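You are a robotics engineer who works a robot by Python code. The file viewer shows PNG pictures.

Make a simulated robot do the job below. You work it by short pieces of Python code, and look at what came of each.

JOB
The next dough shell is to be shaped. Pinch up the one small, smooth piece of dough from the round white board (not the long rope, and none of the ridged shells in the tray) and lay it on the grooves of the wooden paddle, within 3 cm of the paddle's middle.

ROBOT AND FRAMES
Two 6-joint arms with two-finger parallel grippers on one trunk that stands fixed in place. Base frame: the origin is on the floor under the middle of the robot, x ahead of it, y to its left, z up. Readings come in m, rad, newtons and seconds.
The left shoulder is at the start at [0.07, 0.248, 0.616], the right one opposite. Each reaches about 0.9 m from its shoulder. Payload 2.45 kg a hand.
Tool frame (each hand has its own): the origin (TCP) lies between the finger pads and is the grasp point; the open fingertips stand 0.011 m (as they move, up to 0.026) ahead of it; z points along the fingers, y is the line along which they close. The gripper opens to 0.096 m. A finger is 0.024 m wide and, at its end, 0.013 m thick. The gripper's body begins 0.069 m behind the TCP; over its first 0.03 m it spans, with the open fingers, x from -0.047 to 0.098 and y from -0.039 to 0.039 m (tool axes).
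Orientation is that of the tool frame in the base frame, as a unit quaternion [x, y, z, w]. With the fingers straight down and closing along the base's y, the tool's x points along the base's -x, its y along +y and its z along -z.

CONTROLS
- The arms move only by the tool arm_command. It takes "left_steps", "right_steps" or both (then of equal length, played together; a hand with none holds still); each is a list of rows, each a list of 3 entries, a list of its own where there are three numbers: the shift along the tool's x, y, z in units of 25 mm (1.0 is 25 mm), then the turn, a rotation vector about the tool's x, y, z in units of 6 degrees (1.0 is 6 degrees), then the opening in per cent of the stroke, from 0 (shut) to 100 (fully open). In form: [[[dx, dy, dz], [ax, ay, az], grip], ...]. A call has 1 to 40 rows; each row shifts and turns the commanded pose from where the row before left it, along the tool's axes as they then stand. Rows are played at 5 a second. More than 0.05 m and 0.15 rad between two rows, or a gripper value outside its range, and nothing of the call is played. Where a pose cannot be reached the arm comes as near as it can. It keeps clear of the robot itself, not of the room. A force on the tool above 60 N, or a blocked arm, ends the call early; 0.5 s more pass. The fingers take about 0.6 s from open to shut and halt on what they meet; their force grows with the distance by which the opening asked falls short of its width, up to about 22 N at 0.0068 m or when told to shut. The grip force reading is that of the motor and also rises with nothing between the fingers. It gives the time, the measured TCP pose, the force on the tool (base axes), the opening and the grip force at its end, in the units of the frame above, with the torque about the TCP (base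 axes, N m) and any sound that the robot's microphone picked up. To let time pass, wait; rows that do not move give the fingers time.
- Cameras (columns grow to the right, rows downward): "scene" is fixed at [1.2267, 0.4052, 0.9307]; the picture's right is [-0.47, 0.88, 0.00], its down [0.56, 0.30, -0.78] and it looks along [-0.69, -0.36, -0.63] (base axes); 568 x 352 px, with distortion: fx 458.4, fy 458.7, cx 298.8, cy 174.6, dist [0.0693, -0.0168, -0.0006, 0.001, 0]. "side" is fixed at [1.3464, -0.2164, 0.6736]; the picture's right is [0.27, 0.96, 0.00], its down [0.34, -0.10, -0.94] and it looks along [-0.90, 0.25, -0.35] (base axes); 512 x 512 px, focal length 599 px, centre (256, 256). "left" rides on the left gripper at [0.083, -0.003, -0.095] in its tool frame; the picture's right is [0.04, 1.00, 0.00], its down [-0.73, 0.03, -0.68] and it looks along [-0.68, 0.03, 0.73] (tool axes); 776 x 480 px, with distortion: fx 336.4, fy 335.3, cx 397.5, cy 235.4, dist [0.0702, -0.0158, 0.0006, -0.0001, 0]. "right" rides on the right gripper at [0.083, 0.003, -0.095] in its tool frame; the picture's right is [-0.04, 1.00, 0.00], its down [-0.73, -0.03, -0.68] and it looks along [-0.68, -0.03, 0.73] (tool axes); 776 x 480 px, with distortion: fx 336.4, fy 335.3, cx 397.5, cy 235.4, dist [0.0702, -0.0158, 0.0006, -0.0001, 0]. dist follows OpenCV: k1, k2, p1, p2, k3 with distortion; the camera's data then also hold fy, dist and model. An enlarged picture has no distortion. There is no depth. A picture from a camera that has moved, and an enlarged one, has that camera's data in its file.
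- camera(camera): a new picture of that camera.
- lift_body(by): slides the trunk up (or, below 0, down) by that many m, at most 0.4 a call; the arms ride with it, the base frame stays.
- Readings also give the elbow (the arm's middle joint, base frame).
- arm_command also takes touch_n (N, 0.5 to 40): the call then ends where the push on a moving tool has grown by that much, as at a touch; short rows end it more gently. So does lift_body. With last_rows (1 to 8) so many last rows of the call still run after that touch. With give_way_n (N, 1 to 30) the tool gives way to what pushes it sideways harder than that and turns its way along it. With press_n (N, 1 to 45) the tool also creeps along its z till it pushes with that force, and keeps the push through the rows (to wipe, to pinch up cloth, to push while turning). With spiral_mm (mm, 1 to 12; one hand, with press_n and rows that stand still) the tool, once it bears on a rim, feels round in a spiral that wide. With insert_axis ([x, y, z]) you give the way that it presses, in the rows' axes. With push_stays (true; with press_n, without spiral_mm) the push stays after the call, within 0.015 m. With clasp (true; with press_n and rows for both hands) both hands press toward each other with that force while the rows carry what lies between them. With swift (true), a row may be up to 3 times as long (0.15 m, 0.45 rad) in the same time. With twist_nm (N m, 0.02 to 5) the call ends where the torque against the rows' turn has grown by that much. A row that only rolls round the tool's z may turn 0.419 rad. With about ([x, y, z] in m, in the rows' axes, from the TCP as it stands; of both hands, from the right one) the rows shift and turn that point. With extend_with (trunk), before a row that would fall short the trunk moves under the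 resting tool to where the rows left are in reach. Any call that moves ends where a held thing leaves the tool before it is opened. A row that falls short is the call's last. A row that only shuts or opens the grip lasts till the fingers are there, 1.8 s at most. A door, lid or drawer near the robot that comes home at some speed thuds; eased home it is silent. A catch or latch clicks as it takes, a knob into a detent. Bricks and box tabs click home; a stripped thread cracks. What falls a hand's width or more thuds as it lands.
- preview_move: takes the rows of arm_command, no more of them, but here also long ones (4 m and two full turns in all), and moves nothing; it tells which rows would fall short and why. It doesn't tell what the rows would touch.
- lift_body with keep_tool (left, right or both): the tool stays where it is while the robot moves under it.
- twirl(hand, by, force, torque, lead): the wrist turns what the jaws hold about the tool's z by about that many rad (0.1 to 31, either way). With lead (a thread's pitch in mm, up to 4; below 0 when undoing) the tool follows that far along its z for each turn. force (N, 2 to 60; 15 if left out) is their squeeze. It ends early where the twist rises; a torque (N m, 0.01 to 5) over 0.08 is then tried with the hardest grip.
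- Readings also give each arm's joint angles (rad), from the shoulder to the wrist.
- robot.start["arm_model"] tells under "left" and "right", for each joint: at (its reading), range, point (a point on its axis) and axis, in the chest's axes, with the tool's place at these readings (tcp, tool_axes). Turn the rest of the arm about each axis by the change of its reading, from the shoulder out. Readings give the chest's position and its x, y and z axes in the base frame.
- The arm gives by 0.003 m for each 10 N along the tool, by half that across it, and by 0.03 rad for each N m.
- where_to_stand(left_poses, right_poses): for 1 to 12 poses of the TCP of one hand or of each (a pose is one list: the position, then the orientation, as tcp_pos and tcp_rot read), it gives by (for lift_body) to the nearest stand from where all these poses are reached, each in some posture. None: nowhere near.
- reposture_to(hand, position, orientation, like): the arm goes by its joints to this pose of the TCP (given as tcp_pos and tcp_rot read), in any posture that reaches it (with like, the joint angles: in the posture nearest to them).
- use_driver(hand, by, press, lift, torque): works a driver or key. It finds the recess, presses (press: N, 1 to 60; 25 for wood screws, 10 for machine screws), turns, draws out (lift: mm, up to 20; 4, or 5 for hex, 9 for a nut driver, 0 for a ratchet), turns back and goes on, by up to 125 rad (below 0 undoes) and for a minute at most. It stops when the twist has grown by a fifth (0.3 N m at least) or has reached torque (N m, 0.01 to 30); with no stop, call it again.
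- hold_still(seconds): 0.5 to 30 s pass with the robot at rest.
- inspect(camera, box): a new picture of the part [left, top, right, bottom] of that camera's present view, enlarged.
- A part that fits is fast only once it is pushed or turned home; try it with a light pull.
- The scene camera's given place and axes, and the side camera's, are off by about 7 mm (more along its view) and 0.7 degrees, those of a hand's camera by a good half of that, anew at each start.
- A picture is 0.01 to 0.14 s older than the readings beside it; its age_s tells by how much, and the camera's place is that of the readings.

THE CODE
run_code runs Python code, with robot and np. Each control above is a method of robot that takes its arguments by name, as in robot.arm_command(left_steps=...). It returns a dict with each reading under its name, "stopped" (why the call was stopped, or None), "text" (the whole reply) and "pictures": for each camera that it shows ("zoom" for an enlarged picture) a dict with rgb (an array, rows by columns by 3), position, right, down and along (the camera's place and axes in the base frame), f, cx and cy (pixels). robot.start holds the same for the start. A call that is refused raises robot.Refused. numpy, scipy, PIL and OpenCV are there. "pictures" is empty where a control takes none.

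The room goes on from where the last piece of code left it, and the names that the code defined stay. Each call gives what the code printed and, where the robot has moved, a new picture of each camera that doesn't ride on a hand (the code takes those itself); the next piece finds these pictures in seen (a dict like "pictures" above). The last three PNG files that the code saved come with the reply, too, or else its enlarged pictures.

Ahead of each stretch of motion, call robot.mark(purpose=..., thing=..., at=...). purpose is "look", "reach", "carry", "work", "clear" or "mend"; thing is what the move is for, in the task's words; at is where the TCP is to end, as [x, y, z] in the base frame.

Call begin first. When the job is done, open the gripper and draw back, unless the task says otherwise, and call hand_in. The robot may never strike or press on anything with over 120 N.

Request:
begin()

```text
The code runs in /workdir/runs/start0.
time: 0.0
left_tcp_pos: [0.2555, 0.3883, 0.2265]
left_tcp_rot: [0.0, 1.0, 0.001, 0.0]
left_contact_force: [-0.4, 0.5, 0.0]
left_moment: [-0.01, 0.0, 0.01]
left_opening: 0.0961
left_grip_force: 0.1
left_joint angles: [2.101, 1.129, 0.0, 2.449, 0.717, 0.771, -1.628]
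left_elbow: [0.2247, 0.5872, 0.6683]
right_tcp_pos: [0.678, -0.2487, 0.6087]
right_tcp_rot: [0.0, 1.0, 0.0, 0.0]
right_contact_force: [-0.1, 0.1, -0.8]
right_moment: [-0.01, -0.04, 0.0]
right_opening: 0.0961
right_grip_force: 0.0
right_joint angles: [2.316, -0.002, 0.0, 0.951, 0.0, -1.365, 0.002]
right_elbow: [0.3681, -0.2499, 0.8477]
trunk travel left (down, up): [-0.1, 0.74]
chest position: [-0.0001, -0.0003, 0.617]
chest axes: [[1.0, 0.0, 0.0008], [0.0, 1.0, 0.0019], [-0.0008, -0.0019, 1.0]]
at 0 s; pictures: scene, side
```

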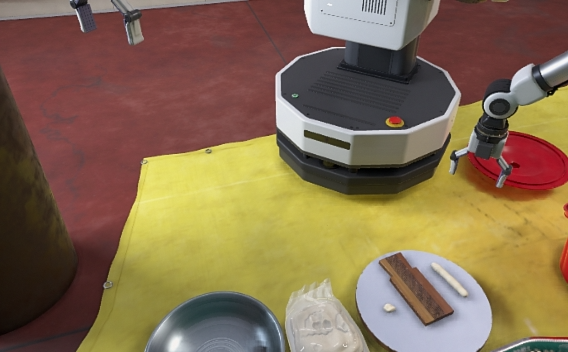

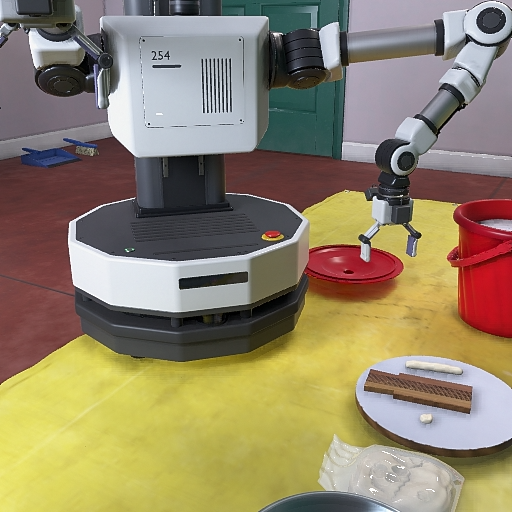

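```python
print(robot.start.keys())
for k,v in robot.start['pictures'].items():
    print(k,{a:(b if a!='rgb' else b.shape) for a,b in v.items()})
r1=robot.inspect(camera='scene',box=[345,235,505,352])
r2=robot.inspect(camera='side',box=[345,335,512,470])
r3=robot.camera(camera='left')
from PIL import Image
for n,r in (('a',r1),('b',r2),('c',r3)):
    for k,v in r['pictures'].items():
        print(k,{a:(b if a!='rgb' else b.shape) for a,b in v.items()})
        Image.fromarray(v['rgb']).save(n+'.png')
print(robot.start['arm_model'])
```

```text
dict_keys(['stopped', 'text', 'time', 'left_tcp_pos', 'left_tcp_rot', 'left_contact_force', 'left_moment', 'left_opening', 'left_grip_force', 'left_joint angles', 'left_elbow', 'right_tcp_pos', 'right_tcp_rot', 'right_contact_force', 'right_moment', 'right_opening', 'right_grip_force', 'right_joint angles', 'right_elbow', 'trunk travel left (down, up)', 'chest position', 'chest axes', 'pictures', 'arm_model'])
scene {'position': array([1.2267, 0.4052, 0.9307]), 'right': array([-0.4698,  0.8827,  0.    ]), 'down': array([ 0.5562,  0.2961, -0.7765]), 'along': array([-0.6855, -0.3648, -0.6301]), 'f': 458.4, 'cx': 298.8, 'cy': 174.6, 'fy': 458.7, 'dist': array([ 0.0693, -0.0168, -0.0006,  0.001 ,  0.    ]), 'model': 'radial', 'age_s': 0.03, 'rgb': (352, 568, 3)}
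right {'position': array([ 0.5951, -0.2451,  0.704 ]), 'right': array([0.0391, 0.9992, 0.0022]), 'down': array([ 0.7333, -0.0301,  0.6792]), 'along': array([ 0.6788, -0.025 , -0.7339]), 'f': 336.4, 'cx': 397.5, 'cy': 235.4, 'fy': 335.3, 'dist': array([ 0.0702, -0.0158,  0.0006, -0.0001,  0.    ]), 'model': 'radial', 'age_s': 0.046, 'rgb': (480, 776, 3)}
left {'position': array([0.174 , 0.3858, 0.322 ]), 'right': array([-4.000e-02,  9.992e-01,  7.000e-04]), 'down': array([0.733 , 0.0288, 0.6796]), 'along': array([ 0.6791,  0.0277, -0.7336]), 'f': 336.4, 'cx': 397.5, 'cy': 235.4, 'fy': 335.3, 'dist': array([ 0.0702, -0.0158,  0.0006, -0.0001,  0.    ]), 'model': 'radial', 'age_s': 0.048, 'rgb': (480, 776, 3)}
side {'position': array([ 1.3464, -0.2164,  0.6736]), 'right': array([0.2712, 0.9625, 0.    ]), 'down': array([ 0.3407, -0.096 , -0.9352]), 'along': array([-0.9002,  0.2537, -0.354 ]), 'f': 599.2, 'cx': 256.0, 'cy': 256.0, 'age_s': 0.043, 'rgb': (512, 512, 3)}
zoom {'position': array([1.2267, 0.4052, 0.9307]), 'right': array([-0.4698,  0.8827,  0.    ]), 'down': array([ 0.5562,  0.2961, -0.7765]), 'along': array([-0.6855, -0.3648, -0.6301]), 'f': 1386.3, 'cx': -92.4, 'cy': -180.1, 'age_s': 0.03, 'rgb': (351, 568, 3)}
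zoom {'position': array([ 1.3464, -0.2164,  0.6736]), 'right': array([0.2712, 0.9625, 0.    ]), 'down': array([ 0.3407, -0.096 , -0.9352]), 'along': array([-0.9002,  0.2537, -0.354 ]), 'f': 1837.1, 'cx': -272.9, 'cy': -193.1, 'age_s': 0.043, 'rgb': (512, 512, 3)}
left {'position': array([0.174 , 0.3858, 0.322 ]), 'right': array([-4.000e-02,  9.992e-01,  7.000e-04]), 'down': array([0.733 , 0.0288, 0.6796]), 'along': array([ 0.6791,  0.0277, -0.7336]), 'f': 336.4, 'cx': 397.5, 'cy': 235.4, 'fy': 335.3, 'dist': array([ 0.0702, -0.0158,  0.0006, -0.0001,  0.    ]), 'model': 'radial', 'age_s': 0.048, 'rgb': (480, 776, 3)}
{'left': {'at': [2.1019, 1.1294, 0.0, 2.44957, 0.71698, 0.77109, -1.62787], 'range': [[-1.15192, 2.96706], [-0.40143, 2.56563], [0.0, 0.0], [0.03491, 2.51327], [-2.86234, 2.86234], [-2.00713, 2.00713], [-3.00197, 3.00197]], 'point': [[0.0705, 0.1771, -0.002], [0.0705, 0.2494, -0.0021], [0.112, 0.3514, 0.022], [0.2247, 0.5893, 0.0517], [0.2479, 0.5377, -0.0359], [0.2561, 0.3901, -0.1873], [0.2561, 0.3899, -0.2423]], 'axis': [[0.0, -1.0, 0.0019], [-0.5058, 0.0016, 0.8627], [0.0, 0.0, 0.0], [-0.78, 0.4263, -0.4581], [-0.039, 0.6975, 0.7155], [0.9984, 0.0571, -0.0012], [0.001, 0.0025, 1.0]], 'slides': [False, False, False, False, False, False, False], 'tcp': [0.2559, 0.3895, -0.3939], 'tool_axes': [[-1.0, 0.0, 0.001], [0.0, 1.0, -0.0025], [-0.001, -0.0025, -1.0]]}, 'right': {'at': [2.31553, -0.00122, 0.0, 0.95068, -0.00035, -1.36485, 0.00105], 'range': [[-1.15192, 2.96706], [-0.40143, 2.56563], [0.0, 0.0], [0.03491, 2.51327], [-2.86234, 2.86234], [-2.00713, 2.00713], [-3.00197, 3.00197]], 'point': [[0.0705, -0.1748, -0.0013], [0.0705, -0.2471, -0.0012], [0.1534, -0.2468, 0.0752], [0.368, -0.2462, 0.2305], [0.4718, -0.2461, 0.2404], [0.6789, -0.246, 0.197], [0.6789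, -0.2462, 0.142]], 'axis': [[0.0, -1.0, 0.0019], [0.6772, -0.0014, -0.7358], [0.0, 0.0, 0.0], [-0.0009, 1.0, -0.0027], [0.9787, 0.0003, -0.2052], [0.0009, -1.0, 0.003], [-0.0008, -0.003, -1.0]], 'slides': [False, False, False, False, False, False, False], 'tcp': [0.6788, -0.2466, -0.0096], 'tool_axes': [[-1.0, 0.0002, 0.0008], [0.0002, 1.0, -0.003], [-0.0008, -0.003, -1.0]]}}
at 0 s; pictures: a.png, b.png, c.png
```

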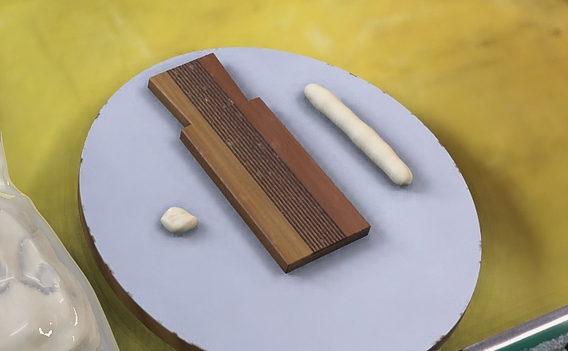

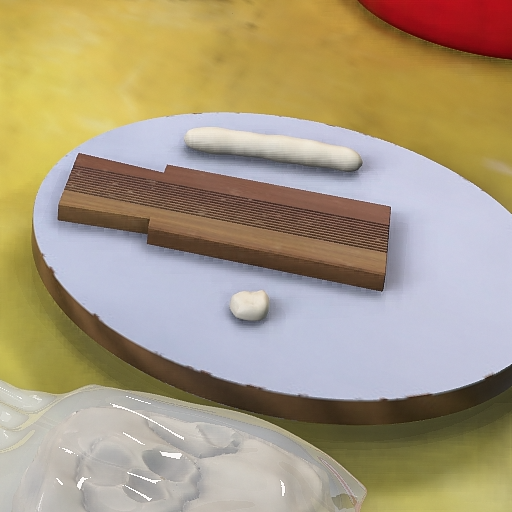

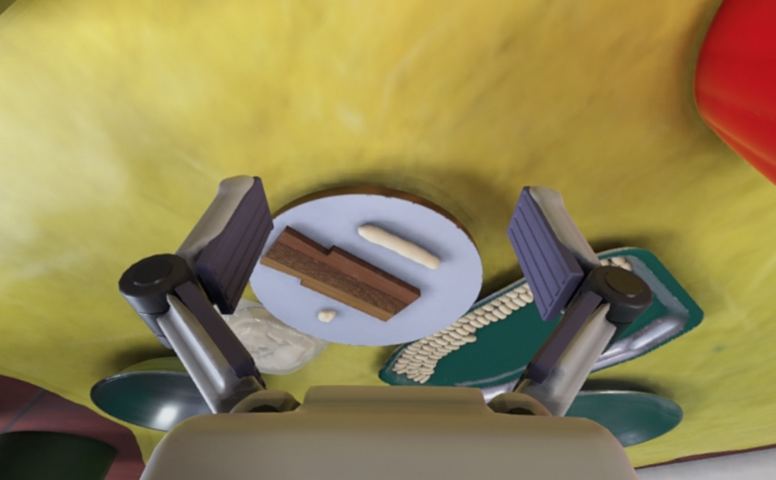

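```python
Z={}
Z['scene']=robot.inspect(camera='scene',box=[365,245,470,335])['pictures']['zoom']
Z['side']=robot.inspect(camera='side',box=[358,345,478,445])['pictures']['zoom']
Z['left']=robot.inspect(camera='left',box=[250,205,450,345])['pictures']['zoom']
for k,v in Z.items():
    print(k,{a:(b if a!='rgb' else b.shape) for a,b in v.items()})
    im=Image.fromarray(v['rgb']); im=im.resize((im.width*2,im.height*2),Image.LANCZOS); im.save(k+'.png')
```

```text
scene {'position': array([1.2267, 0.4052, 0.9307]), 'right': array([-0.4698,  0.8827,  0.    ]), 'down': array([ 0.5562,  0.2961, -0.7765]), 'along': array([-0.6855, -0.3648, -0.6301]), 'f': 1803.2, 'cx': -177.8, 'cy': -274.0, 'age_s': 0.03, 'rgb': (351, 568, 3)}
side {'position': array([ 1.3464, -0.2164,  0.6736]), 'right': array([0.2712, 0.9625, 0.    ]), 'down': array([ 0.3407, -0.096 , -0.9352]), 'along': array([-0.9002,  0.2537, -0.354 ]), 'f': 2556.6, 'cx': -435.2, 'cy': -337.1, 'age_s': 0.043, 'rgb': (512, 512, 3)}
left {'position': array([0.174 , 0.3858, 0.322 ]), 'right': array([-4.000e-02,  9.992e-01,  7.000e-04]), 'down': array([0.733 , 0.0288, 0.6796]), 'along': array([ 0.6791,  0.0277, -0.7336]), 'f': 1160.6, 'cx': 548.7, 'cy': 104.9, 'age_s': 0.048, 'rgb': (481, 776, 3)}
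at 0 s; pictures: scene.png, side.png, left.png
```

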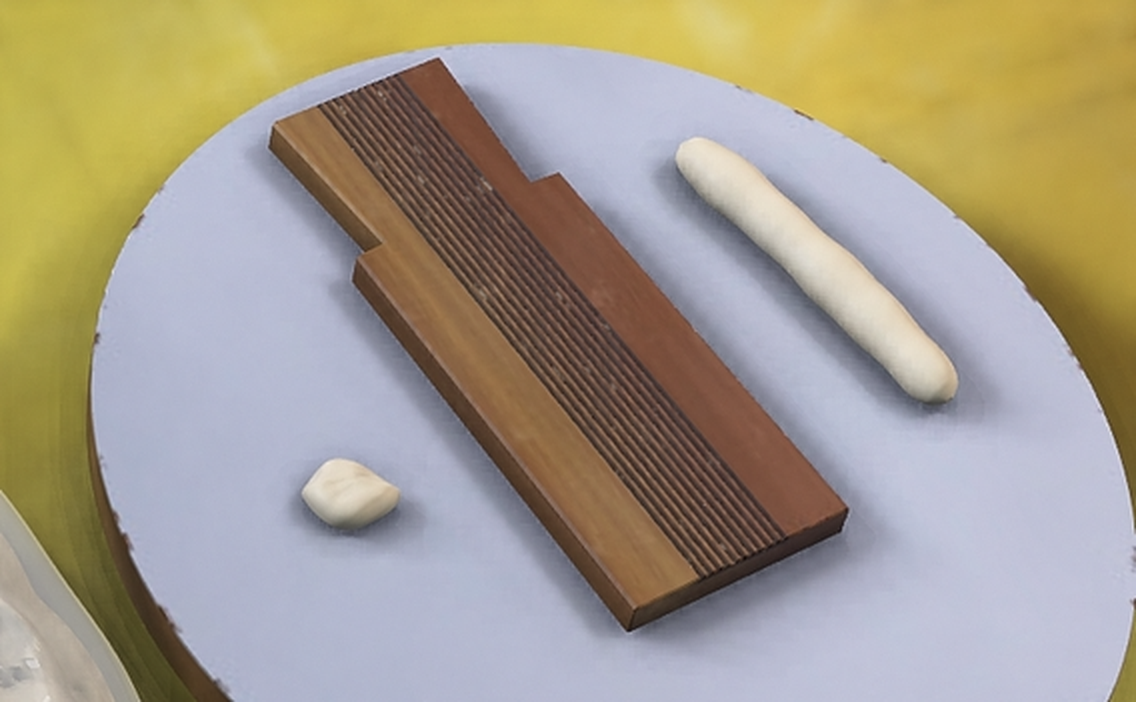

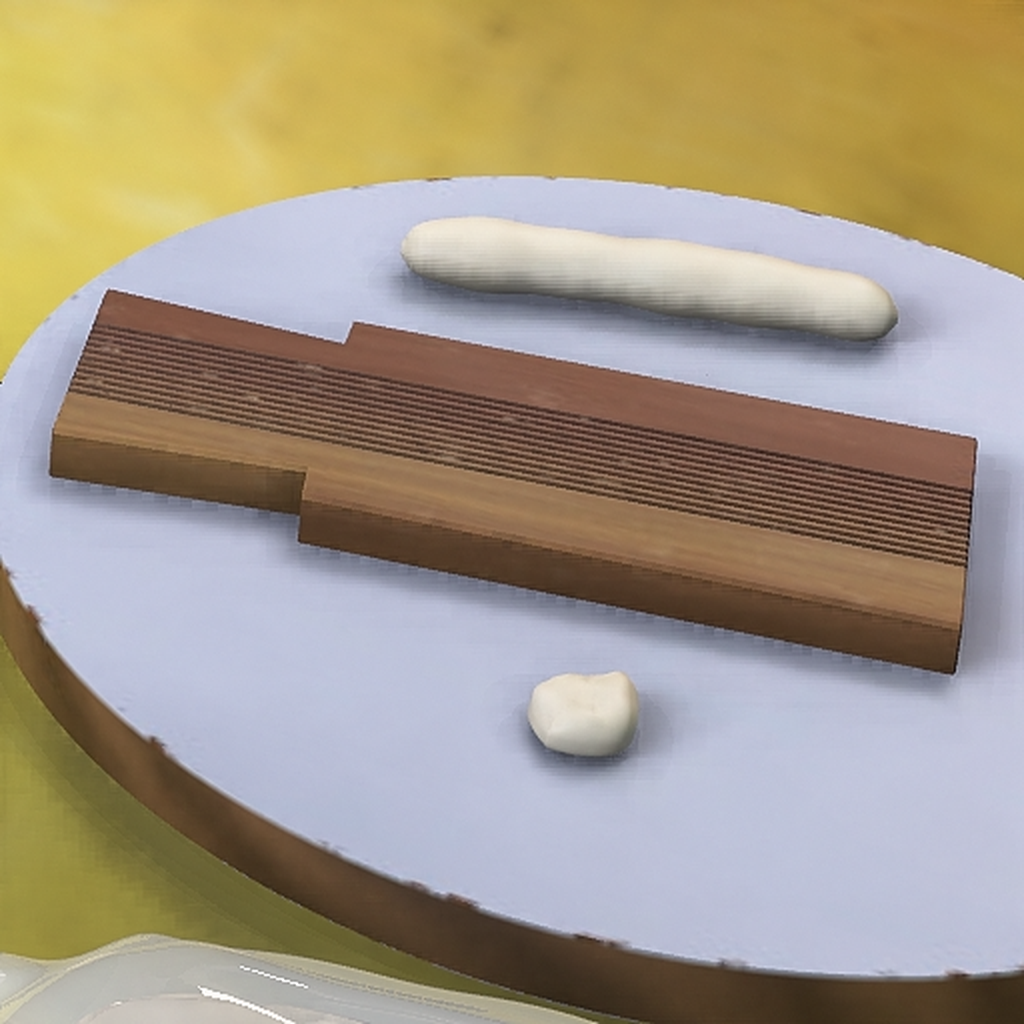

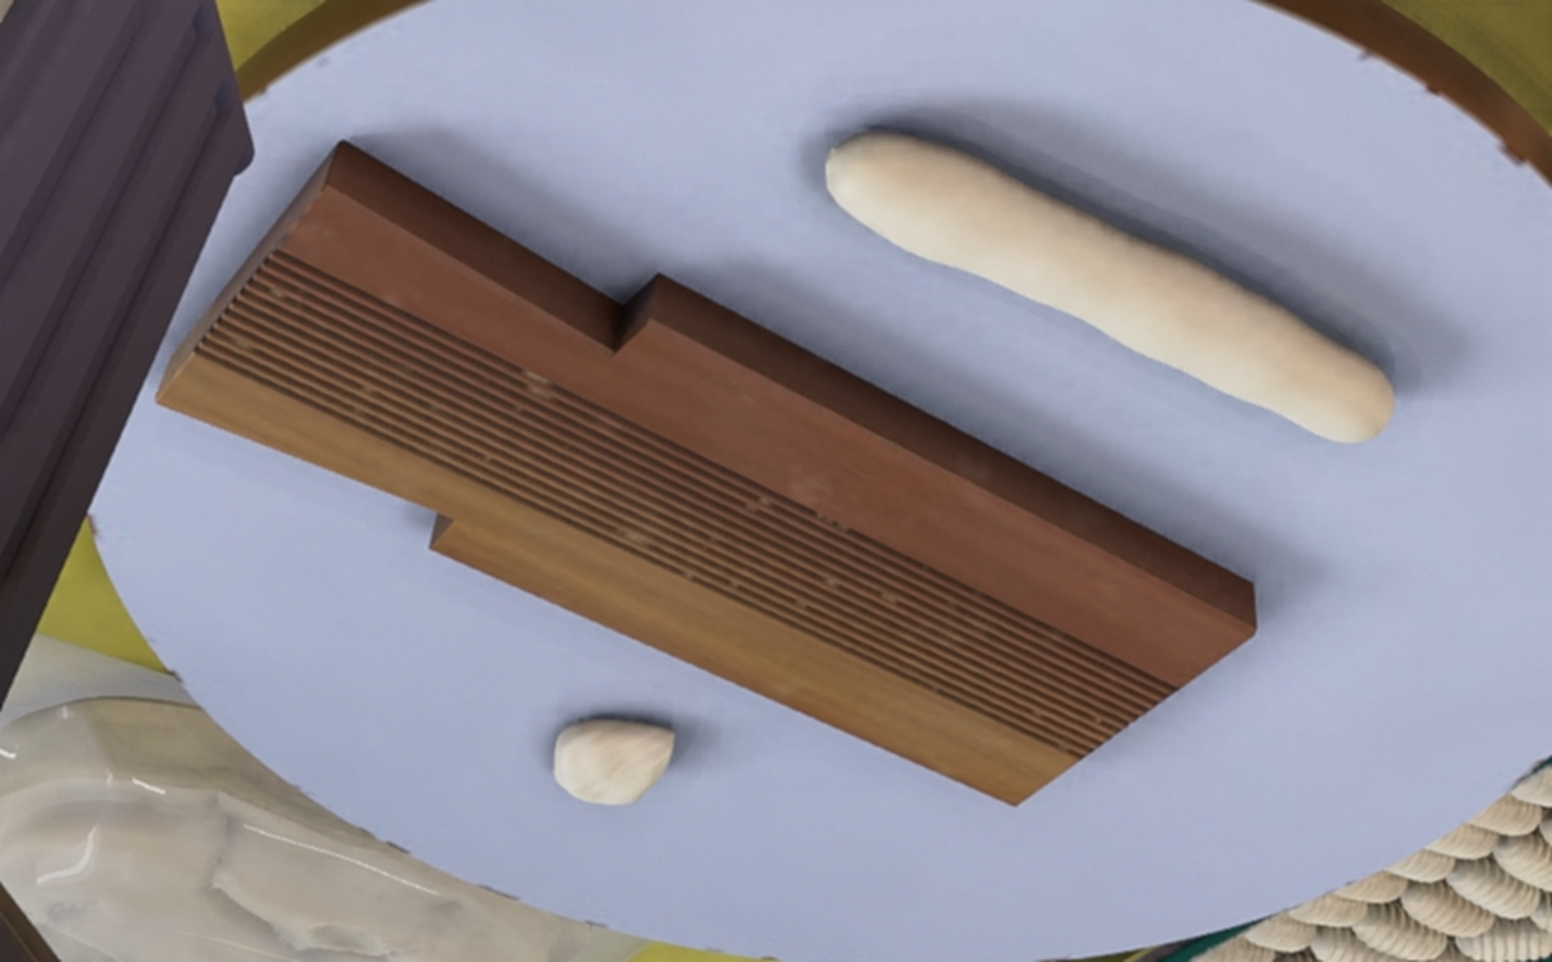

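```python
def ray(p,u,v,s=2):
    u=(u+0.5)/s-0.5; v=(v+0.5)/s-0.5
    d=p['along']+p['right']*(u-p['cx'])/p['f']+p['down']*(v-p['cy'])/p.get('fy',p['f'])
    return np.array(p['position']),d/np.linalg.norm(d)
def tri(rs):
    A=np.zeros((3,3));b=np.zeros(3)
    for o,d in rs:
        M=np.eye(3)-np.outer(d,d);A+=M;b+=M@o
    x=np.linalg.solve(A,b)
    return x,[np.linalg.norm(np.cross(x-o,d)) for o,d in rs]
P={'A':dict(scene=(440,58),side=(108,290),left=(327,186)),
'B':dict(scene=(274,124),side=(53,433),left=(158,402)),
'C':dict(scene=(558,173),side=(354,322),left=(652,320)),
'D':dict(scene=(358,258),side=(301,500),left=(431,547)),
'E':dict(scene=(848,509),side=(977,438),left=(1256,631)),
'F':dict(scene=(635,609),side=(961,628),left=(1016,806)),
'Fb':dict(scene=(628,631),side=(955,673)),
'Eb':dict(scene=(842,531),left=(1253,583)),
'dough':dict(scene=(350,494),side=(584,714),left=(613,761))}
np.set_printoptions(precision=4,suppress=True)
T={}
for n,d in P.items():
    x,e=tri([ray(Z[k],*uv) for k,uv in d.items()]);T[n]=x
    print(n,x,np.array(e))
    ks=list(d)
    if len(ks)==3:
        for i in range(3):
            kk=[k for j,k in enumerate(ks) if j!=i]
            x,e=tri([ray(Z[k],*d[k]) for k in kk]); print('    ',kk,x,np.array(e))
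```

```text
A [0.4257 0.272  0.0523] [0.006  0.0039 0.003 ]
     ['side', 'left'] [0.4251 0.2754 0.0509] [0.0011 0.0011]
     ['scene', 'left'] [0.4242 0.2702 0.0518] [0.0043 0.0043]
     ['scene', 'side'] [0.435  0.269  0.0609] [0.0033 0.0033]
B [0.477  0.2342 0.0528] [0.0055 0.0037 0.0027]
     ['side', 'left'] [0.4764 0.2373 0.0514] [0.0012 0.0012]
     ['scene', 'left'] [0.4756 0.2325 0.0522] [0.0038 0.0038]
     ['scene', 'side'] [0.4848 0.2319 0.0605] [0.0031 0.0031]
C [0.4536 0.3197 0.0524] [0.0065 0.0036 0.0036]
     ['side', 'left'] [0.4532 0.3234 0.0509] [0.0007 0.0007]
     ['scene', 'left'] [0.452  0.3182 0.0521] [0.0049 0.0049]
     ['scene', 'side'] [0.463  0.3157 0.0613] [0.0032 0.0032]
D [0.5145 0.2747 0.0526] [0.0054 0.0033 0.0027]
     ['side', 'left'] [0.5144 0.2776 0.0511] [0.0008 0.0008]
     ['scene', 'left'] [0.5129 0.2734 0.0524] [0.0039 0.0039]
     ['scene', 'side'] [0.5212 0.2721 0.0596] [0.0031 0.0031]
E [0.5331 0.4276 0.0527] [0.0058 0.0034 0.0032]
     ['side', 'left'] [0.5335 0.4311 0.0512] [0.0005 0.0005]
     ['scene', 'left'] [0.5308 0.4261 0.0528] [0.0042 0.0042]
     ['scene', 'side'] [0.5409 0.4229 0.0604] [0.003 0.003]
F [0.5937 0.3829 0.0531] [0.0054 0.0029 0.0031]
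     ['side', 'left'] [0.5941 0.386  0.0517] [0.0003 0.0003]
     ['scene', 'left'] [0.5917 0.3817 0.0532] [0.004 0.004]
     ['scene', 'side'] [0.5998 0.379  0.0598] [0.0028 0.0028]
Fb [0.5999 0.379  0.0492] [0.0029 0.0029]
Eb [0.5303 0.4263 0.0418] [0.0039 0.0039]
dough [0.5906 0.2992 0.0464] [0.0047 0.0025 0.0027]
     ['side', 'left'] [0.5909 0.3017 0.0451] [0.0003 0.0003]
     ['scene', 'left'] [0.5892 0.2983 0.0465] [0.0035 0.0035]
     ['scene', 'side'] [0.5954 0.2966 0.052 ] [0.0026 0.0026]
at 0 s; pictures: none, as the robot has not moved
```

```python
D={}
D['scene']=robot.inspect(camera='scene',box=[375,296,405,320])['pictures']['zoom']
D['side']=robot.inspect(camera='side',box=[411,403,441,433])['pictures']['zoom']
D['left']=robot.inspect(camera='left',box=[306,302,346,330])['pictures']['zoom']
for k,v in D.items():
    print(k,{a:(b if a!='rgb' else b.shape) for a,b in v.items() if a in('f','cx','cy','rgb')})
    Image.fromarray(v['rgb']).save(k+'.png')
```

```text
scene {'f': 6763.4, 'cx': -1049.7, 'cy': -1775.8, 'rgb': (351, 568, 3)}
side {'f': 9587.2, 'cx': -2464.0, 'cy': -2336.0, 'rgb': (512, 512, 3)}
left {'f': 5428.2, 'cx': 1532.7, 'cy': -1054.4, 'rgb': (481, 776, 3)}
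at 0 s; pictures: scene.png, side.png, left.png
```

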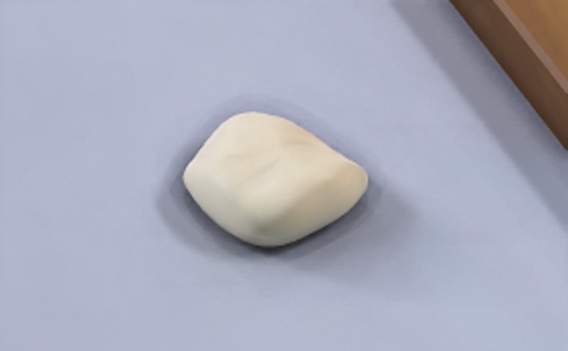

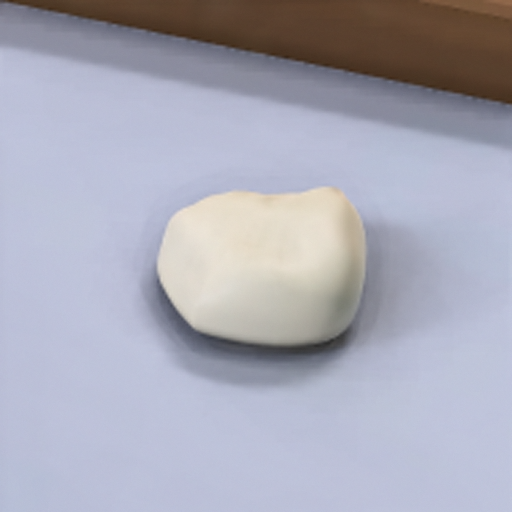

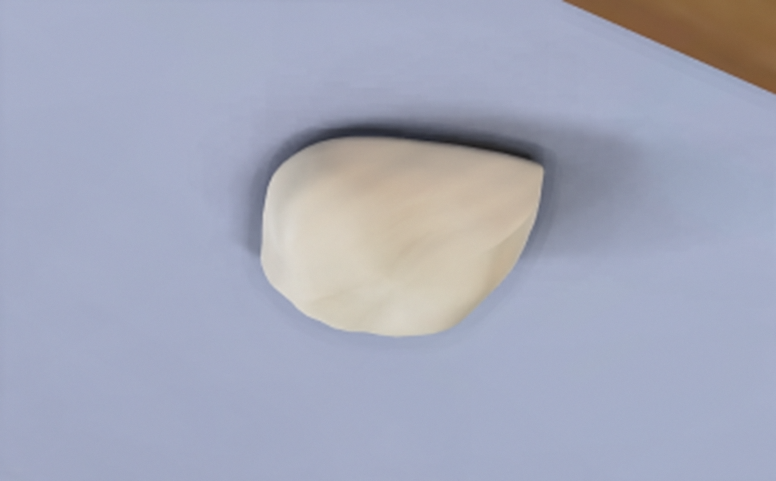

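```python
import cv2
def mask(p):
    im=p['rgb'].astype(int)
    m=((im[...,0]-im[...,2])>-3)&(im.sum(2)>300)
    m=cv2.morphologyEx(m.astype(np.uint8),cv2.MORPH_OPEN,np.ones((5,5),np.uint8))
    n,l,st,c=cv2.connectedComponentsWithStats(m)
    h,w=m.shape
    i=min([i for i in range(1,n) if st[i,4]>1000],key=lambda i:np.hypot(c[i][0]-w/2,c[i][1]-h/2))
    mm=(l==i).astype(np.uint8)
    hull=cv2.convexHull(cv2.findNonZero(mm)); mm[:]=0; cv2.fillConvexPoly(mm,hull,1)
    ys,xs=np.nonzero(mm)
    return mm,(xs.mean(),ys.mean())
def proj(p,X):
    d=X-p['position']; z=d@p['along']
    return np.stack([p['cx']+p['f']*(d@p['right'])/z,p['cy']+p.get('fy',p['f'])*(d@p['down'])/z],-1)
M={k:mask(v) for k,v in D.items()}
c0,e=tri([ray(D[k],*M[k][1],s=1) for k in ('side','left')]);print(c0,e)
g=np.arange(-0.02,0.0201,0.0005)
X=np.stack(np.meshgrid(g,g,g,indexing='ij'),-1).reshape(-1,3)+c0
ok=np.ones(len(X),bool)
for k in D:
    uv=proj(D[k],X)-proj(D[k],c0)+np.array(M[k][1]); uv=np.round(uv).astype(int)
    m=M[k][0]; ins=(uv[:,0]>=0)&(uv[:,0]<m.shape[1])&(uv[:,1]>=0)&(uv[:,1]<m.shape[0])
    o=np.zeros(len(X),bool); o[ins]=m[uv[ins,1],uv[ins,0]]>0; ok&=o
H=X[ok]; print(H.min(0),H.max(0),H.mean(0))
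for a in range(0,180,15):
    d=np.array([np.cos(np.radians(a)),np.sin(np.radians(a)),0]); s=H@d; print(a,round(s.max()-s.min(),4))
V=ok.reshape(len(g),len(g),len(g))
top=V.sum(2); im=(top/top.max()*255).astype(np.uint8)
Image.fromarray(im[::-1,::-1]).resize((486,486),Image.NEAREST).save('hull.png')
Image.fromarray(np.hstack([cv2.resize(M[k][0]*255,(400,300)) for k in M])).save('m.png')
```

```text
[0.5908 0.3018 0.0451] [np.float64(0.0006489457414826998), np.float64(0.00064894574148266)]
[0.5788 0.2898 0.0351] [0.6043 0.3148 0.0551] [0.5909 0.3018 0.0452]
0 0.0255
15 0.0257
30 0.025
45 0.0226
60 0.0217
75 0.0232
90 0.025
105 0.0276
120 0.0288
135 0.0283
150 0.0273
165 0.026
at 0 s; pictures: hull.png, m.png
```

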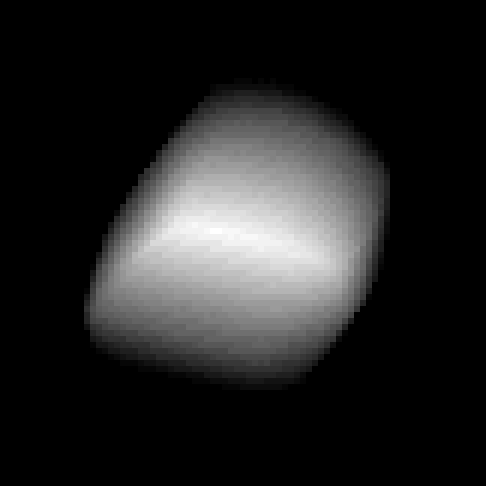

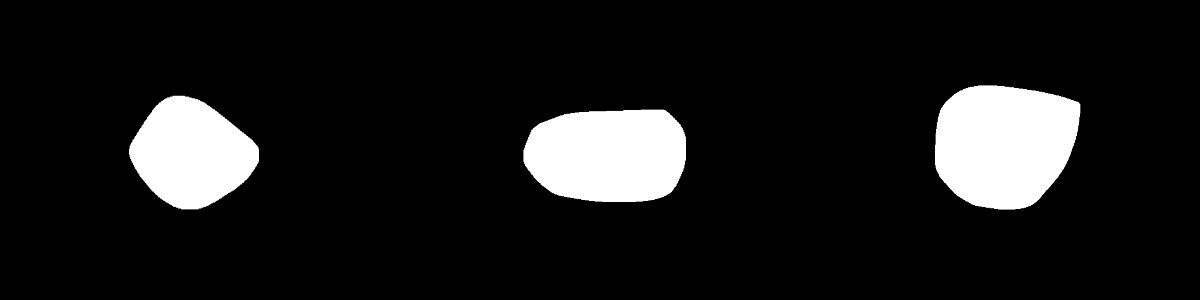

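```python
from scipy.spatial.transform import Rotation as R
def yawR(deg):
    return R.from_euler('z',deg,degrees=True)*R.from_quat([0,1,0,0])
def rows_from(p0,R0,pts,Rs,gs):
    rows=[];p=np.array(p0,float);Rc=R0
    for q,Rq,g in zip(pts,Rs,gs):
        d=Rc.inv().apply(np.array(q)-p)/0.025
        a=(Rc.inv()*Rq).as_rotvec()/np.radians(6)
        rows.append([[float(x) for x in d],[float(x) for x in a],float(g)])
        p=np.array(q,float);Rc=Rq
    return rows
def ease(n):
    t=np.arange(1,n+1)/n
    return 0.5-0.5*np.cos(np.pi*t)
def bez(ctrl,s):
    c=[np.array(x,float) for x in ctrl]
    while len(c)>1: c=[a*(1-s)+b*s for a,b in zip(c[:-1],c[1:])]
    return c[0]
def plan(st,ctrl,R1,g0,g1,n):
    p0=np.array(st['left_tcp_pos']);R0=R.from_quat(st['left_tcp_rot'])
    rv=(R0.inv()*R1).as_rotvec(); S=ease(n)
    return rows_from(p0,R0,[bez([p0]+list(ctrl),s) for s in S],[R0*R.from_rotvec(rv*s) for s in S],[g0+(g1-g0)*s for s in S])
st=robot.start
Rg=yawR(-30); print(Rg.as_matrix())
pre=np.array([0.591,0.302,0.115])
rows=plan(st,[[0.55,0.312,0.21],pre],Rg,100,52,18)
print(max(np.linalg.norm(r[0])*0.025 for r in rows))
print(robot.preview_move(left_steps=rows)['text'])
print(robot.where_to_stand(left_poses=[[0.591,0.302,0.064]+list(Rg.as_quat()),[0.51,0.336,0.075]+list(Rg.as_quat())])['text'])
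```

```text
[[-0.866  0.5    0.   ]
 [ 0.5    0.866  0.   ]
 [ 0.     0.    -1.   ]]
0.036605930318175293
left hand would fall short: row 10, 11, 12, 13, 15 (row 10: joint 6 at its end (1 is at the shoulder); short by 0.019 m and 0.035 rad; another posture of the arm reaches the last pose; with extend_with the robot looks for a place from which the rows are in reach)
by: -0.1
at 0 s; pictures: scene, side
```

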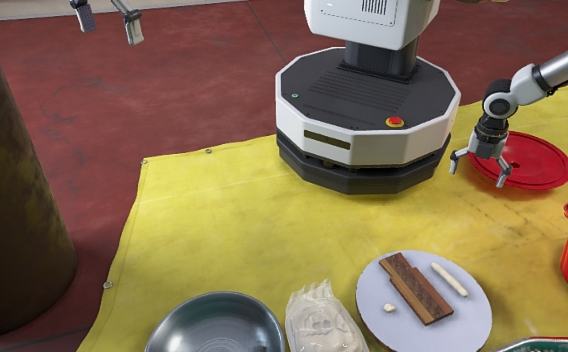

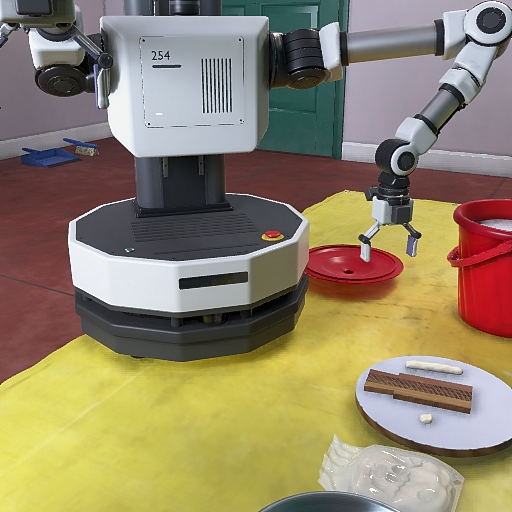

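```python
from scipy.optimize import least_squares
am=robot.start['arm_model']['left']
at=np.array(am['at']);rng=np.array(am['range'])
def fk(q,chest=np.array([0,0,0.617])):
    Rt=np.eye(3);t=np.zeros(3);pts=[]
    for i in range(7):
        p=np.array(am['point'][i]);pts.append(Rt@p+t+chest)
        a=np.array(am['axis'][i])
        if np.linalg.norm(a)<0.5: continue
        Ri=R.from_rotvec(a/np.linalg.norm(a)*(q[i]-at[i])).as_matrix()
        t=Rt@(p-Ri@p)+t;Rt=Rt@Ri
    return Rt@np.array(am['tcp'])+t+chest,Rt@np.array(am['tool_axes']).T,pts
idx=[0,1,3,4,5,6]
def ik(p,Rq,q0,chest=np.array([0,0,0.617])):
    def f(x):
        q=np.zeros(7);q[idx]=x;a,b,_=fk(q,chest)
        return np.r_[a-p,0.3*R.from_matrix(b.T@Rq.as_matrix()).as_rotvec()]
    s=least_squares(f,np.array(q0)[idx]);q=np.zeros(7);q[idx]=s.x
    return q,np.linalg.norm(s.fun)
print(fk(at)[0])
for cz in (0.617,0.517):
    ch=np.array([0,0,cz]);q=at.copy()
    p0=np.array(st['left_tcp_pos'])+[0,0,cz-0.617]
    print('chest',cz)
    for s in list(ease(18)):
        p=bez([p0,[0.55,0.312,0.21+(cz-0.617)*0.6],pre],s);q,e=ik(p,yawR(-30*s),q,ch);print(p,q,round(e,4))
    for p in ([0.591,0.302,0.064],[0.51,0.336,0.075]):
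        q,e=ik(np.array(p),Rg,q,ch);print(p,q,round(e,4))
```

```text
[0.2559 0.3895 0.2231]
chest 0.617
[0.26   0.3871 0.2262] [ 2.1038  1.0957  0.      2.4524  0.7173  0.7587 -1.6018] 0.0
[0.273  0.3838 0.2254] [ 2.0807  0.9928  0.      2.4277  0.6994  0.6892 -1.5215] 0.0
[0.2938 0.3784 0.2239] [ 2.0578  0.8596  0.      2.385   0.6854  0.596  -1.4287] 0.0
[0.3209 0.3714 0.2216] [ 2.0387  0.7194  0.      2.3234  0.6864  0.49   -1.3512] 0.0
[0.3526 0.3632 0.2181] [ 2.021   0.587   0.      2.2435  0.7149  0.3786 -1.3122] 0.0
[0.3869 0.3543 0.2133] [ 2.0006  0.471   0.      2.1476  0.7976  0.2695 -1.3438] 0.0
[0.4218 0.3453 0.2071] [ 1.9743  0.3752  0.      2.0397  1.0114  0.1725 -1.5245] 0.0
[0.4556 0.3366 0.1995] [ 1.9411  0.2994  0.      1.9248  1.5703  0.1086 -2.0669] 0.0
[0.4866 0.3286 0.1904] [ 1.9014  0.2415  0.      1.8079  2.38    0.1151 -2.8739] 0.0
[0.5138 0.3216 0.1801] [ 1.8571  0.1983  0.      1.6937  2.79    0.167  -3.2922] 0.0
[0.5366 0.3158 0.169 ] [ 1.8105  0.167   0.      1.5868  2.955   0.2233 -3.4731] 0.0
[0.5547 0.3111 0.1576] [ 1.7645  0.1446  0.      1.4906  3.0323  0.2725 -3.5709] 0.0
[0.5683 0.3077 0.1464] [ 1.7213  0.1289  0.      1.4076  3.0735  0.3122 -3.6342] 0.0
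[0.5779 0.3052 0.1362] [ 1.6831  0.1183  0.      1.3394  3.0973  0.3423 -3.6797] 0.0
[0.5844 0.3036 0.1274] [ 1.6518  0.1113  0.      1.2868  3.1117  0.3637 -3.713 ] 0.0
[0.5883 0.3027 0.1207] [ 1.6285  0.107   0.      1.2496  3.1204  0.3778 -3.7365] 0.0
[0.5904 0.3022 0.1164] [ 1.6142  0.1047  0.      1.2275  3.1252  0.3856 -3.7505] 0.0
[0.591 0.302 0.115] [ 1.6094  0.1039  0.      1.2202  3.1267  0.3881 -3.7552] 0.0
[0.591, 0.302, 0.064] [ 1.463   0.0956  0.      1.051   3.1632  0.4116 -3.7799] 0.0
[0.51, 0.336, 0.075] [ 1.5776  0.1967  0.      1.4434  3.1198  0.133  -3.8402] 0.0
chest 0.517
[0.26   0.3871 0.1269] [ 2.1074  1.0992  0.      2.4536  0.7216  0.7615 -1.6073] 0.0
[0.273  0.3838 0.1279] [ 2.0931  1.0033  0.      2.4325  0.7155  0.6973 -1.541 ] 0.0
[0.2938 0.3784 0.1294] [ 2.0818  0.8766  0.      2.3955  0.7197  0.6082 -1.4681] 0.0
[0.3209 0.3714 0.1312] [ 2.076   0.7406  0.      2.3412  0.7458  0.5038 -1.4168] 0.0
[0.3526 0.3632 0.133 ] [ 2.073   0.61    0.      2.2699  0.8101  0.3924 -1.4141] 0.0
[0.3869 0.3543 0.1346] [ 2.0683  0.4938  0.      2.1839  0.9482  0.284  -1.5018] 0.0
[0.4218 0.3453 0.1356] [ 2.0588  0.3967  0.      2.0872  1.2467  0.194  -1.7677] 0.0
[0.4556 0.3366 0.1359] [ 2.0432  0.3192  0.      1.985   1.8145  0.1494 -2.3198] 0.0
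[0.4866 0.3286 0.1354] [ 2.022   0.2596  0.      1.8828  2.3994  0.1688 -2.9029] 0.0
[0.5138 0.3216 0.1339] [ 1.997   0.215   0.      1.7856  2.7184  0.2205 -3.2311] 0.0
[0.5366 0.3158 0.1317] [ 1.9705  0.1826  0.      1.698   2.872   0.2749 -3.4016] 0.0
[0.5547 0.3111 0.1288] [ 1.9445  0.1596  0.      1.6231  2.9517  0.3215 -3.5026] 0.0
[0.5683 0.3077 0.1256] [ 1.9211  0.1436  0.      1.5625  2.9962  0.3578 -3.5703] 0.0
[0.5779 0.3052 0.1224] [ 1.9013  0.1329  0.      1.5163  3.0221  0.3838 -3.6188] 0.0
[0.5844 0.3036 0.1194] [ 1.8858  0.1261  0.      1.4835  3.0374  0.401  -3.654 ] 0.0
[0.5883 0.3027 0.1171] [ 1.8748  0.122   0.      1.4621  3.0462  0.4113 -3.6783] 0.0
[0.5904 0.3022 0.1155] [ 1.8683  0.1198  0.      1.4502  3.0508  0.4166 -3.6927] 0.0
[0.591 0.302 0.115] [ 1.8661  0.1192  0.      1.4465  3.0522  0.4182 -3.6975] 0.0
[0.591, 0.302, 0.064] [ 1.7388  0.1117  0.      1.3455  3.0884  0.3919 -3.7262] 0.0
[0.51, 0.336, 0.075] [ 1.8466  0.2373  0.      1.6884  2.7264  0.1633 -3.4836] 0.0
at 0 s; pictures: none, as the robot has not moved
```

```python
q0=np.array(st['left_joint angles'])
q1,e=ik(pre,Rg,[1.61,0.104,0,1.22,0,-0.39,-0.61]);print(q1,e)
n=20;S=ease(n)
off=np.array(st['left_tcp_pos'])-fk(q0)[0]
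pts=[];Rs=[]
for s in S:
    a,b,_=fk(q0+(q1-q0)*s);pts.append(a+off*(1-s));Rs.append(R.from_matrix(b));print(pts[-1],b[:,2],(q0+(q1-q0)*s))
rows=rows_from(st['left_tcp_pos'],R.from_quat(st['left_tcp_rot']),pts,Rs,[100-48*s for s in S])
print(max(np.linalg.norm(r[0])*0.025 for r in rows),max(np.linalg.norm(r[1])*np.radians(6) for r in rows))
print(robot.preview_move(left_steps=rows)['text'])
ext=rows_from(pre,Rg,[[0.591,0.302,0.09],[0.591,0.302,0.062],[0.585,0.305,0.10],[0.55,0.32,0.11],[0.515,0.334,0.10],[0.51,0.336,0.074],[0.51,0.336,0.11],[0.51,0.336,0.15],[0.51,0.336,0.19]],[Rg]*9,[52]*9)
print(robot.preview_move(left_steps=rows+ext)['text'])
```

```text
[ 1.6092  0.1039  0.      1.2195 -0.0153 -0.3884 -0.6132] 6.073885284652006e-10
[0.2579 0.3898 0.2253] [ 0.0021  0.0002 -1.    ] [ 2.098   1.1227  0.      2.4414  0.7125  0.7639 -1.6218]
[0.2653 0.3944 0.2218] [ 0.0131  0.0062 -0.9999] [ 2.089   1.1039  0.      2.4189  0.6991  0.7426 -1.6032]
[0.2773 0.4014 0.2163] [ 0.031   0.015  -0.9994] [ 2.0742  1.0731  0.      2.382   0.6771  0.7078 -1.5727]
[0.2939 0.4104 0.2094] [ 0.0545  0.0249 -0.9982] [ 2.054   1.0311  0.      2.3316  0.6471  0.6603 -1.5311]
[0.3148 0.4203 0.2015] [ 0.0819  0.0336 -0.9961] [ 2.029   0.9789  0.      2.2689  0.6098  0.6012 -1.4794]
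[0.3393 0.4297 0.1931] [ 0.1109  0.0388 -0.9931] [ 1.9996  0.9177  0.      2.1956  0.5661  0.532  -1.4188]
[0.3668 0.4373 0.1848] [ 0.1381  0.0385 -0.9897] [ 1.9667  0.8491  0.      2.1133  0.5171  0.4545 -1.3509]
[0.3963 0.4416 0.1767] [ 0.1602  0.0317 -0.9866] [ 1.9311  0.7748  0.      2.0242  0.464   0.3704 -1.2774]
[0.4264 0.4415 0.1688] [ 0.1737  0.0192 -0.9846] [ 1.8936  0.6966  0.      1.9304  0.4081  0.282  -1.2   ]
[0.4561 0.4366 0.1611] [ 0.1766  0.0032 -0.9843] [ 1.8551  0.6165  0.      1.8342  0.3508  0.1913 -1.1206]
[0.484  0.4267 0.1536] [ 0.1684 -0.0132 -0.9856] [ 1.8166  0.5363  0.      1.7381  0.2936  0.1006 -1.0412]
[0.509  0.4126 0.1463] [ 0.1503 -0.0267 -0.9883] [ 1.7791  0.4581  0.      1.6443  0.2377  0.0121 -0.9638]
[0.5307 0.3954 0.1394] [ 0.1253 -0.0348 -0.9915] [ 1.7435  0.3838  0.      1.5551  0.1846 -0.0719 -0.8902]
[0.5487 0.3765 0.133 ] [ 0.0972 -0.0367 -0.9946] [ 1.7106  0.3152  0.      1.4729  0.1356 -0.1495 -0.8223]
[0.563  0.3573 0.1275] [ 0.0694 -0.0329 -0.997 ] [ 1.6812  0.254   0.      1.3995  0.0919 -0.2186 -0.7618]
[0.5739 0.3394 0.1229] [ 0.0449 -0.0253 -0.9987] [ 1.6562  0.2018  0.      1.3369  0.0546 -0.2777 -0.7101]
[0.5818 0.3239 0.1194] [ 0.0252 -0.0162 -0.9996] [ 1.636   0.1598  0.      1.2865  0.0246 -0.3253 -0.6685]
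[0.587  0.312  0.1169] [ 0.0111 -0.0078 -0.9999] [ 1.6212  0.129   0.      1.2496  0.0026 -0.3601 -0.638 ]
[0.59   0.3045 0.1155] [ 0.0028 -0.0021 -1.    ] [ 1.6122  0.1102  0.      1.227  -0.0108 -0.3813 -0.6194]
[0.591 0.302 0.115] [ 0. -0. -1.] [ 1.6092  0.1039  0.      1.2195 -0.0153 -0.3884 -0.6132]
0.03120561451329056 0.05937450840346041
every row is in reach
every row is in reach
at 0 s; pictures: scene, side
```

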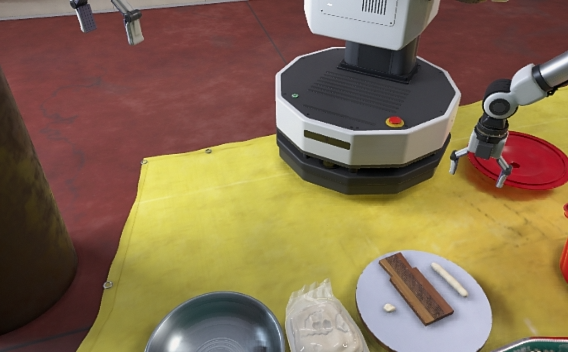

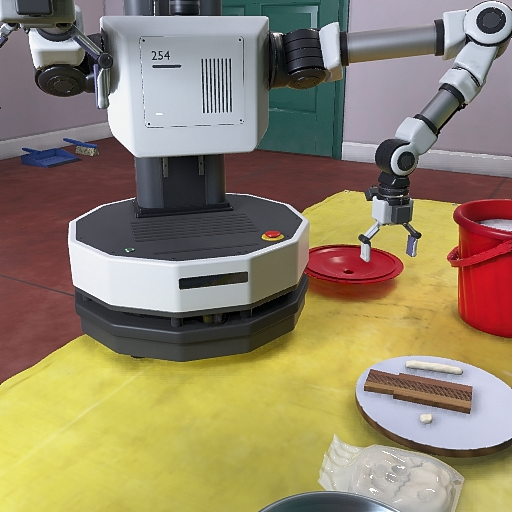

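```python
p0=np.array(st['left_tcp_pos'])
n=18;S=ease(n);pts=[];Rs=[];q=q0.copy()
for s in S:
    p=bez([p0,[0.46,0.336,0.20],pre],s)
    w=(q0+(q1-q0)*s)
    def f(x):
        qq=w.copy();qq[[0,1,3]]=x;return fk(qq)[0]+off*(1-s)-p
    x=least_squares(f,q[[0,1,3]]).x;q=w.copy();q[[0,1,3]]=x
    b=fk(q)[1];pts.append(p);Rs.append(R.from_matrix(b));print(p,b[:,2],round(np.degrees(np.arctan2(b[1,1],b[0,1]))),q)
rows=rows_from(p0,R.from_quat(st['left_tcp_rot']),pts,Rs,[100-48*s for s in S])
print(max(np.linalg.norm(r[0])*0.025 for r in rows),max(np.linalg.norm(r[1])*np.radians(6) for r in rows))
print(robot.preview_move(left_steps=rows+ext)['text'])
```

```text
[0.2586 0.3875 0.2261] [ 0.0123 -0.0155 -0.9998] 91 [ 2.1086  1.1457  0.      2.4446  0.7114  0.7622 -1.6203]
[0.2678 0.3852 0.2248] [ 0.057  -0.0574 -0.9967] 95 [ 2.1326  1.2025  0.      2.431   0.6949  0.736  -1.5974]
[0.2826 0.3814 0.2227] [ 0.1394 -0.1283 -0.9819] 101 [ 2.1747  1.3143  0.      2.407   0.6679  0.6933 -1.56  ]
[0.3023 0.3763 0.2195] [ 0.2666 -0.2174 -0.939 ] 111 [ 2.2348  1.4918  0.      2.3712  0.6313  0.6354 -1.5093]
[0.3262 0.3702 0.2152] [ 0.4333 -0.2965 -0.8511] 124 [ 2.3095  1.7287  0.      2.3221  0.5862  0.5639 -1.4467]
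[0.3532 0.3633 0.2096] [ 0.6132 -0.3312 -0.7171] 140 [ 2.3937  1.9984  0.      2.2588  0.5339  0.4811 -1.3743]
[0.3821 0.3559 0.2027] [ 0.7691 -0.3073 -0.5604] 163 [ 2.4828  2.263   0.      2.1812  0.4761  0.3896 -1.2941]
[0.4119 0.3482 0.1946] [ 0.8784 -0.2422 -0.412 ] -166 [ 2.5731  2.4911  0.      2.09    0.4144  0.2919 -1.2087]
[0.4416 0.3406 0.1854] [ 0.9428 -0.1652 -0.2897] -136 [ 2.6619  2.6686  0.      1.9873  0.3508  0.1913 -1.1206]
[0.4702 0.3332 0.1753] [ 0.9759 -0.0975 -0.1953] -115 [ 2.7474  2.797   0.      1.8759  0.2873  0.0906 -1.0325]
[0.4968 0.3264 0.1646] [ 0.9912 -0.0479 -0.1238] -103 [ 2.8281  2.8853  0.      1.7597  0.2256 -0.007  -0.947 ]
[0.5209 0.3201 0.1538] [ 0.9974 -0.0171 -0.0698] -96 [ 2.9028  2.9437  0.      1.6432  0.1678 -0.0986 -0.8669]
[0.5419 0.3147 0.1435] [ 0.9996 -0.0018 -0.0297] -92 [ 2.9704  2.9813  0.      1.5313  0.1155 -0.1814 -0.7944]
[0.5593 0.3102 0.1341] [ 1.      0.0025 -0.0008] -90 [ 3.0295  3.0048  0.      1.4293  0.0704 -0.2528 -0.7319]
[0.5731 0.3066 0.1261] [0.9998 0.0003 0.0188] -89 [ 3.0782  3.019   0.      1.3424  0.0337 -0.3108 -0.6812]
[0.583  0.3041 0.1201] [ 0.9995 -0.0042  0.0309] -89 [ 3.1149  3.0273  0.      1.2758  0.0068 -0.3535 -0.6438]
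[0.589  0.3025 0.1163] [ 0.9993 -0.0081  0.0373] -89 [ 3.1377  3.0315  0.      1.2337 -0.0097 -0.3796 -0.6209]
[0.591 0.302 0.115] [ 0.9992 -0.0096  0.0393] -89 [ 3.1455  3.0328  0.      1.2194 -0.0153 -0.3884 -0.6132]
0.032011235983300246 0.3517270702732767
left hand would fall short: row 9, 10, 11, 12, 13, 14, 15, 16, 17, 18, 19, 20, 21, 22, 23, 24, 25, 26, 27 (row 9: joint 2 at its end (1 is at the shoulder); short by 0.02 m and 0.14 rad; the last pose is in reach with the trunk moved by 0.05 m; with extend_with the robot looks for a place from which the rows are in reach)
at 0 s; pictures: scene, side
```

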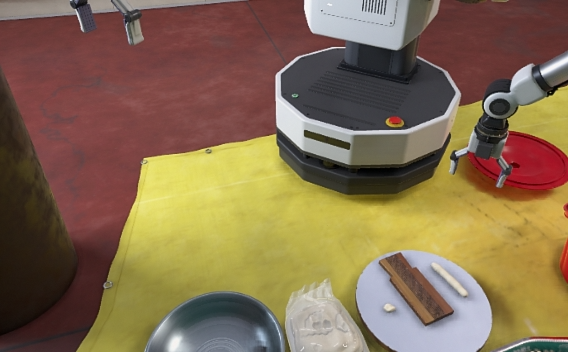

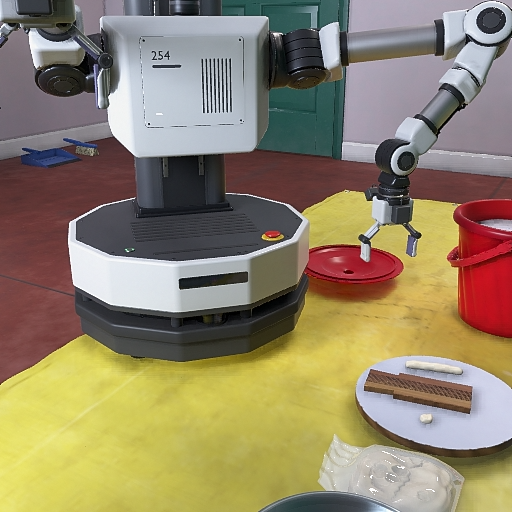

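```python
n=18;S=ease(n);pts=[];Rs=[];q=q0.copy();fr=[0,1,3,5,6]
for s in S:
    p=bez([p0,[0.46,0.336,0.20],pre],s)
    w=(q0+(q1-q0)*s); Rd=yawR(-30*s).as_matrix()
    def f(x):
        qq=w.copy();qq[fr]=x;a,b,_=fk(qq)
        return np.r_[10*(a+off*(1-s)-p),0.3*R.from_matrix(b.T@Rd).as_rotvec()]
    x=least_squares(f,q[fr]).x;q=w.copy();q[fr]=x
    b=fk(q)[1];pts.append(p);Rs.append(R.from_matrix(b));print(p,b[:,2],round(np.degrees(np.arctan2(b[1,1],b[0,1]))),q)
rows=rows_from(p0,R.from_quat(st['left_tcp_rot']),pts,Rs,[100-48*s for s in S])
print(max(np.linalg.norm(r[0])*0.025 for r in rows),max(np.linalg.norm(r[1])*np.radians(6) for r in rows))
print(robot.preview_move(left_steps=rows+ext)['text'])
```

```text
[0.2586 0.3875 0.2261] [-0.0023 -0.0023 -1.    ] 90 [ 2.0929  1.1003  0.      2.4427  0.7114  0.7511 -1.6058]
[0.2678 0.3852 0.2248] [-0.0029 -0.0024 -1.    ] 89 [ 2.0726  1.0232  0.      2.4243  0.6949  0.6992 -1.546 ]
[0.2826 0.3814 0.2227] [-0.0008 -0.0005 -1.    ] 88 [ 2.0477  0.9175  0.      2.3948  0.6679  0.6311 -1.4622]
[0.3023 0.3763 0.2195] [ 0.0071  0.0026 -1.    ] 86 [ 2.0236  0.8024  0.      2.3547  0.6313  0.5584 -1.3685]
[0.3262 0.3702 0.2152] [ 0.0212  0.0037 -0.9998] 85 [ 2.0019  0.6913  0.      2.3036  0.5862  0.4852 -1.2749]
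[0.3532 0.3633 0.2096] [ 0.0393 -0.0004 -0.9992] 83 [ 1.9814  0.5914  0.      2.2405  0.5339  0.4107 -1.1871]
[0.3821 0.3559 0.2027] [ 0.0569 -0.0111 -0.9983] 80 [ 1.9596  0.5051  0.      2.1646  0.4761  0.3319 -1.1068]
[0.4119 0.3482 0.1946] [ 0.0688 -0.0274 -0.9973] 78 [ 1.9344  0.4316  0.      2.0753  0.4144  0.246  -1.0328]
[0.4416 0.3406 0.1854] [ 0.0714 -0.0455 -0.9964] 75 [ 1.9042  0.3682  0.      1.9736  0.3508  0.1524 -0.963 ]
[0.4702 0.3332 0.1753] [ 0.0641 -0.0602 -0.9961] 72 [ 1.8684  0.3124  0.      1.8617  0.2873  0.0541 -0.896 ]
[0.4968 0.3264 0.1646] [ 0.0499 -0.0669 -0.9965] 70 [ 1.8276  0.2629  0.      1.7443  0.2256 -0.0432 -0.8323]
[0.5209 0.3201 0.1538] [ 0.0336 -0.0642 -0.9974] 67 [ 1.7838  0.2196  0.      1.6273  0.1678 -0.133  -0.774 ]
[0.5419 0.3147 0.1435] [ 0.0194 -0.0538 -0.9984] 65 [ 1.7396  0.1832  0.      1.5166  0.1155 -0.2109 -0.7236]
[0.5593 0.3102 0.1341] [ 0.0095 -0.0393 -0.9992] 63 [ 1.6979  0.1539  0.      1.4176  0.0704 -0.2749 -0.6826]
[0.5731 0.3066 0.1261] [ 0.0037 -0.0242 -0.9997] 62 [ 1.6616  0.1316  0.      1.3347  0.0337 -0.3246 -0.6515]
[0.583  0.3041 0.1201] [ 0.0011 -0.0114 -0.9999] 61 [ 1.6334  0.1161  0.      1.272   0.0068 -0.3601 -0.6299]
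[0.589  0.3025 0.1163] [ 0.0002 -0.0029 -1.    ] 60 [ 1.6154  0.1069  0.      1.2328 -0.0097 -0.3813 -0.6173]
[0.591 0.302 0.115] [ 0. -0. -1.] 60 [ 1.6092  0.1039  0.      1.2195 -0.0153 -0.3884 -0.6132]
0.03201123598330024 0.0484632444058343
every row is in reach
at 0 s; pictures: scene, side
```

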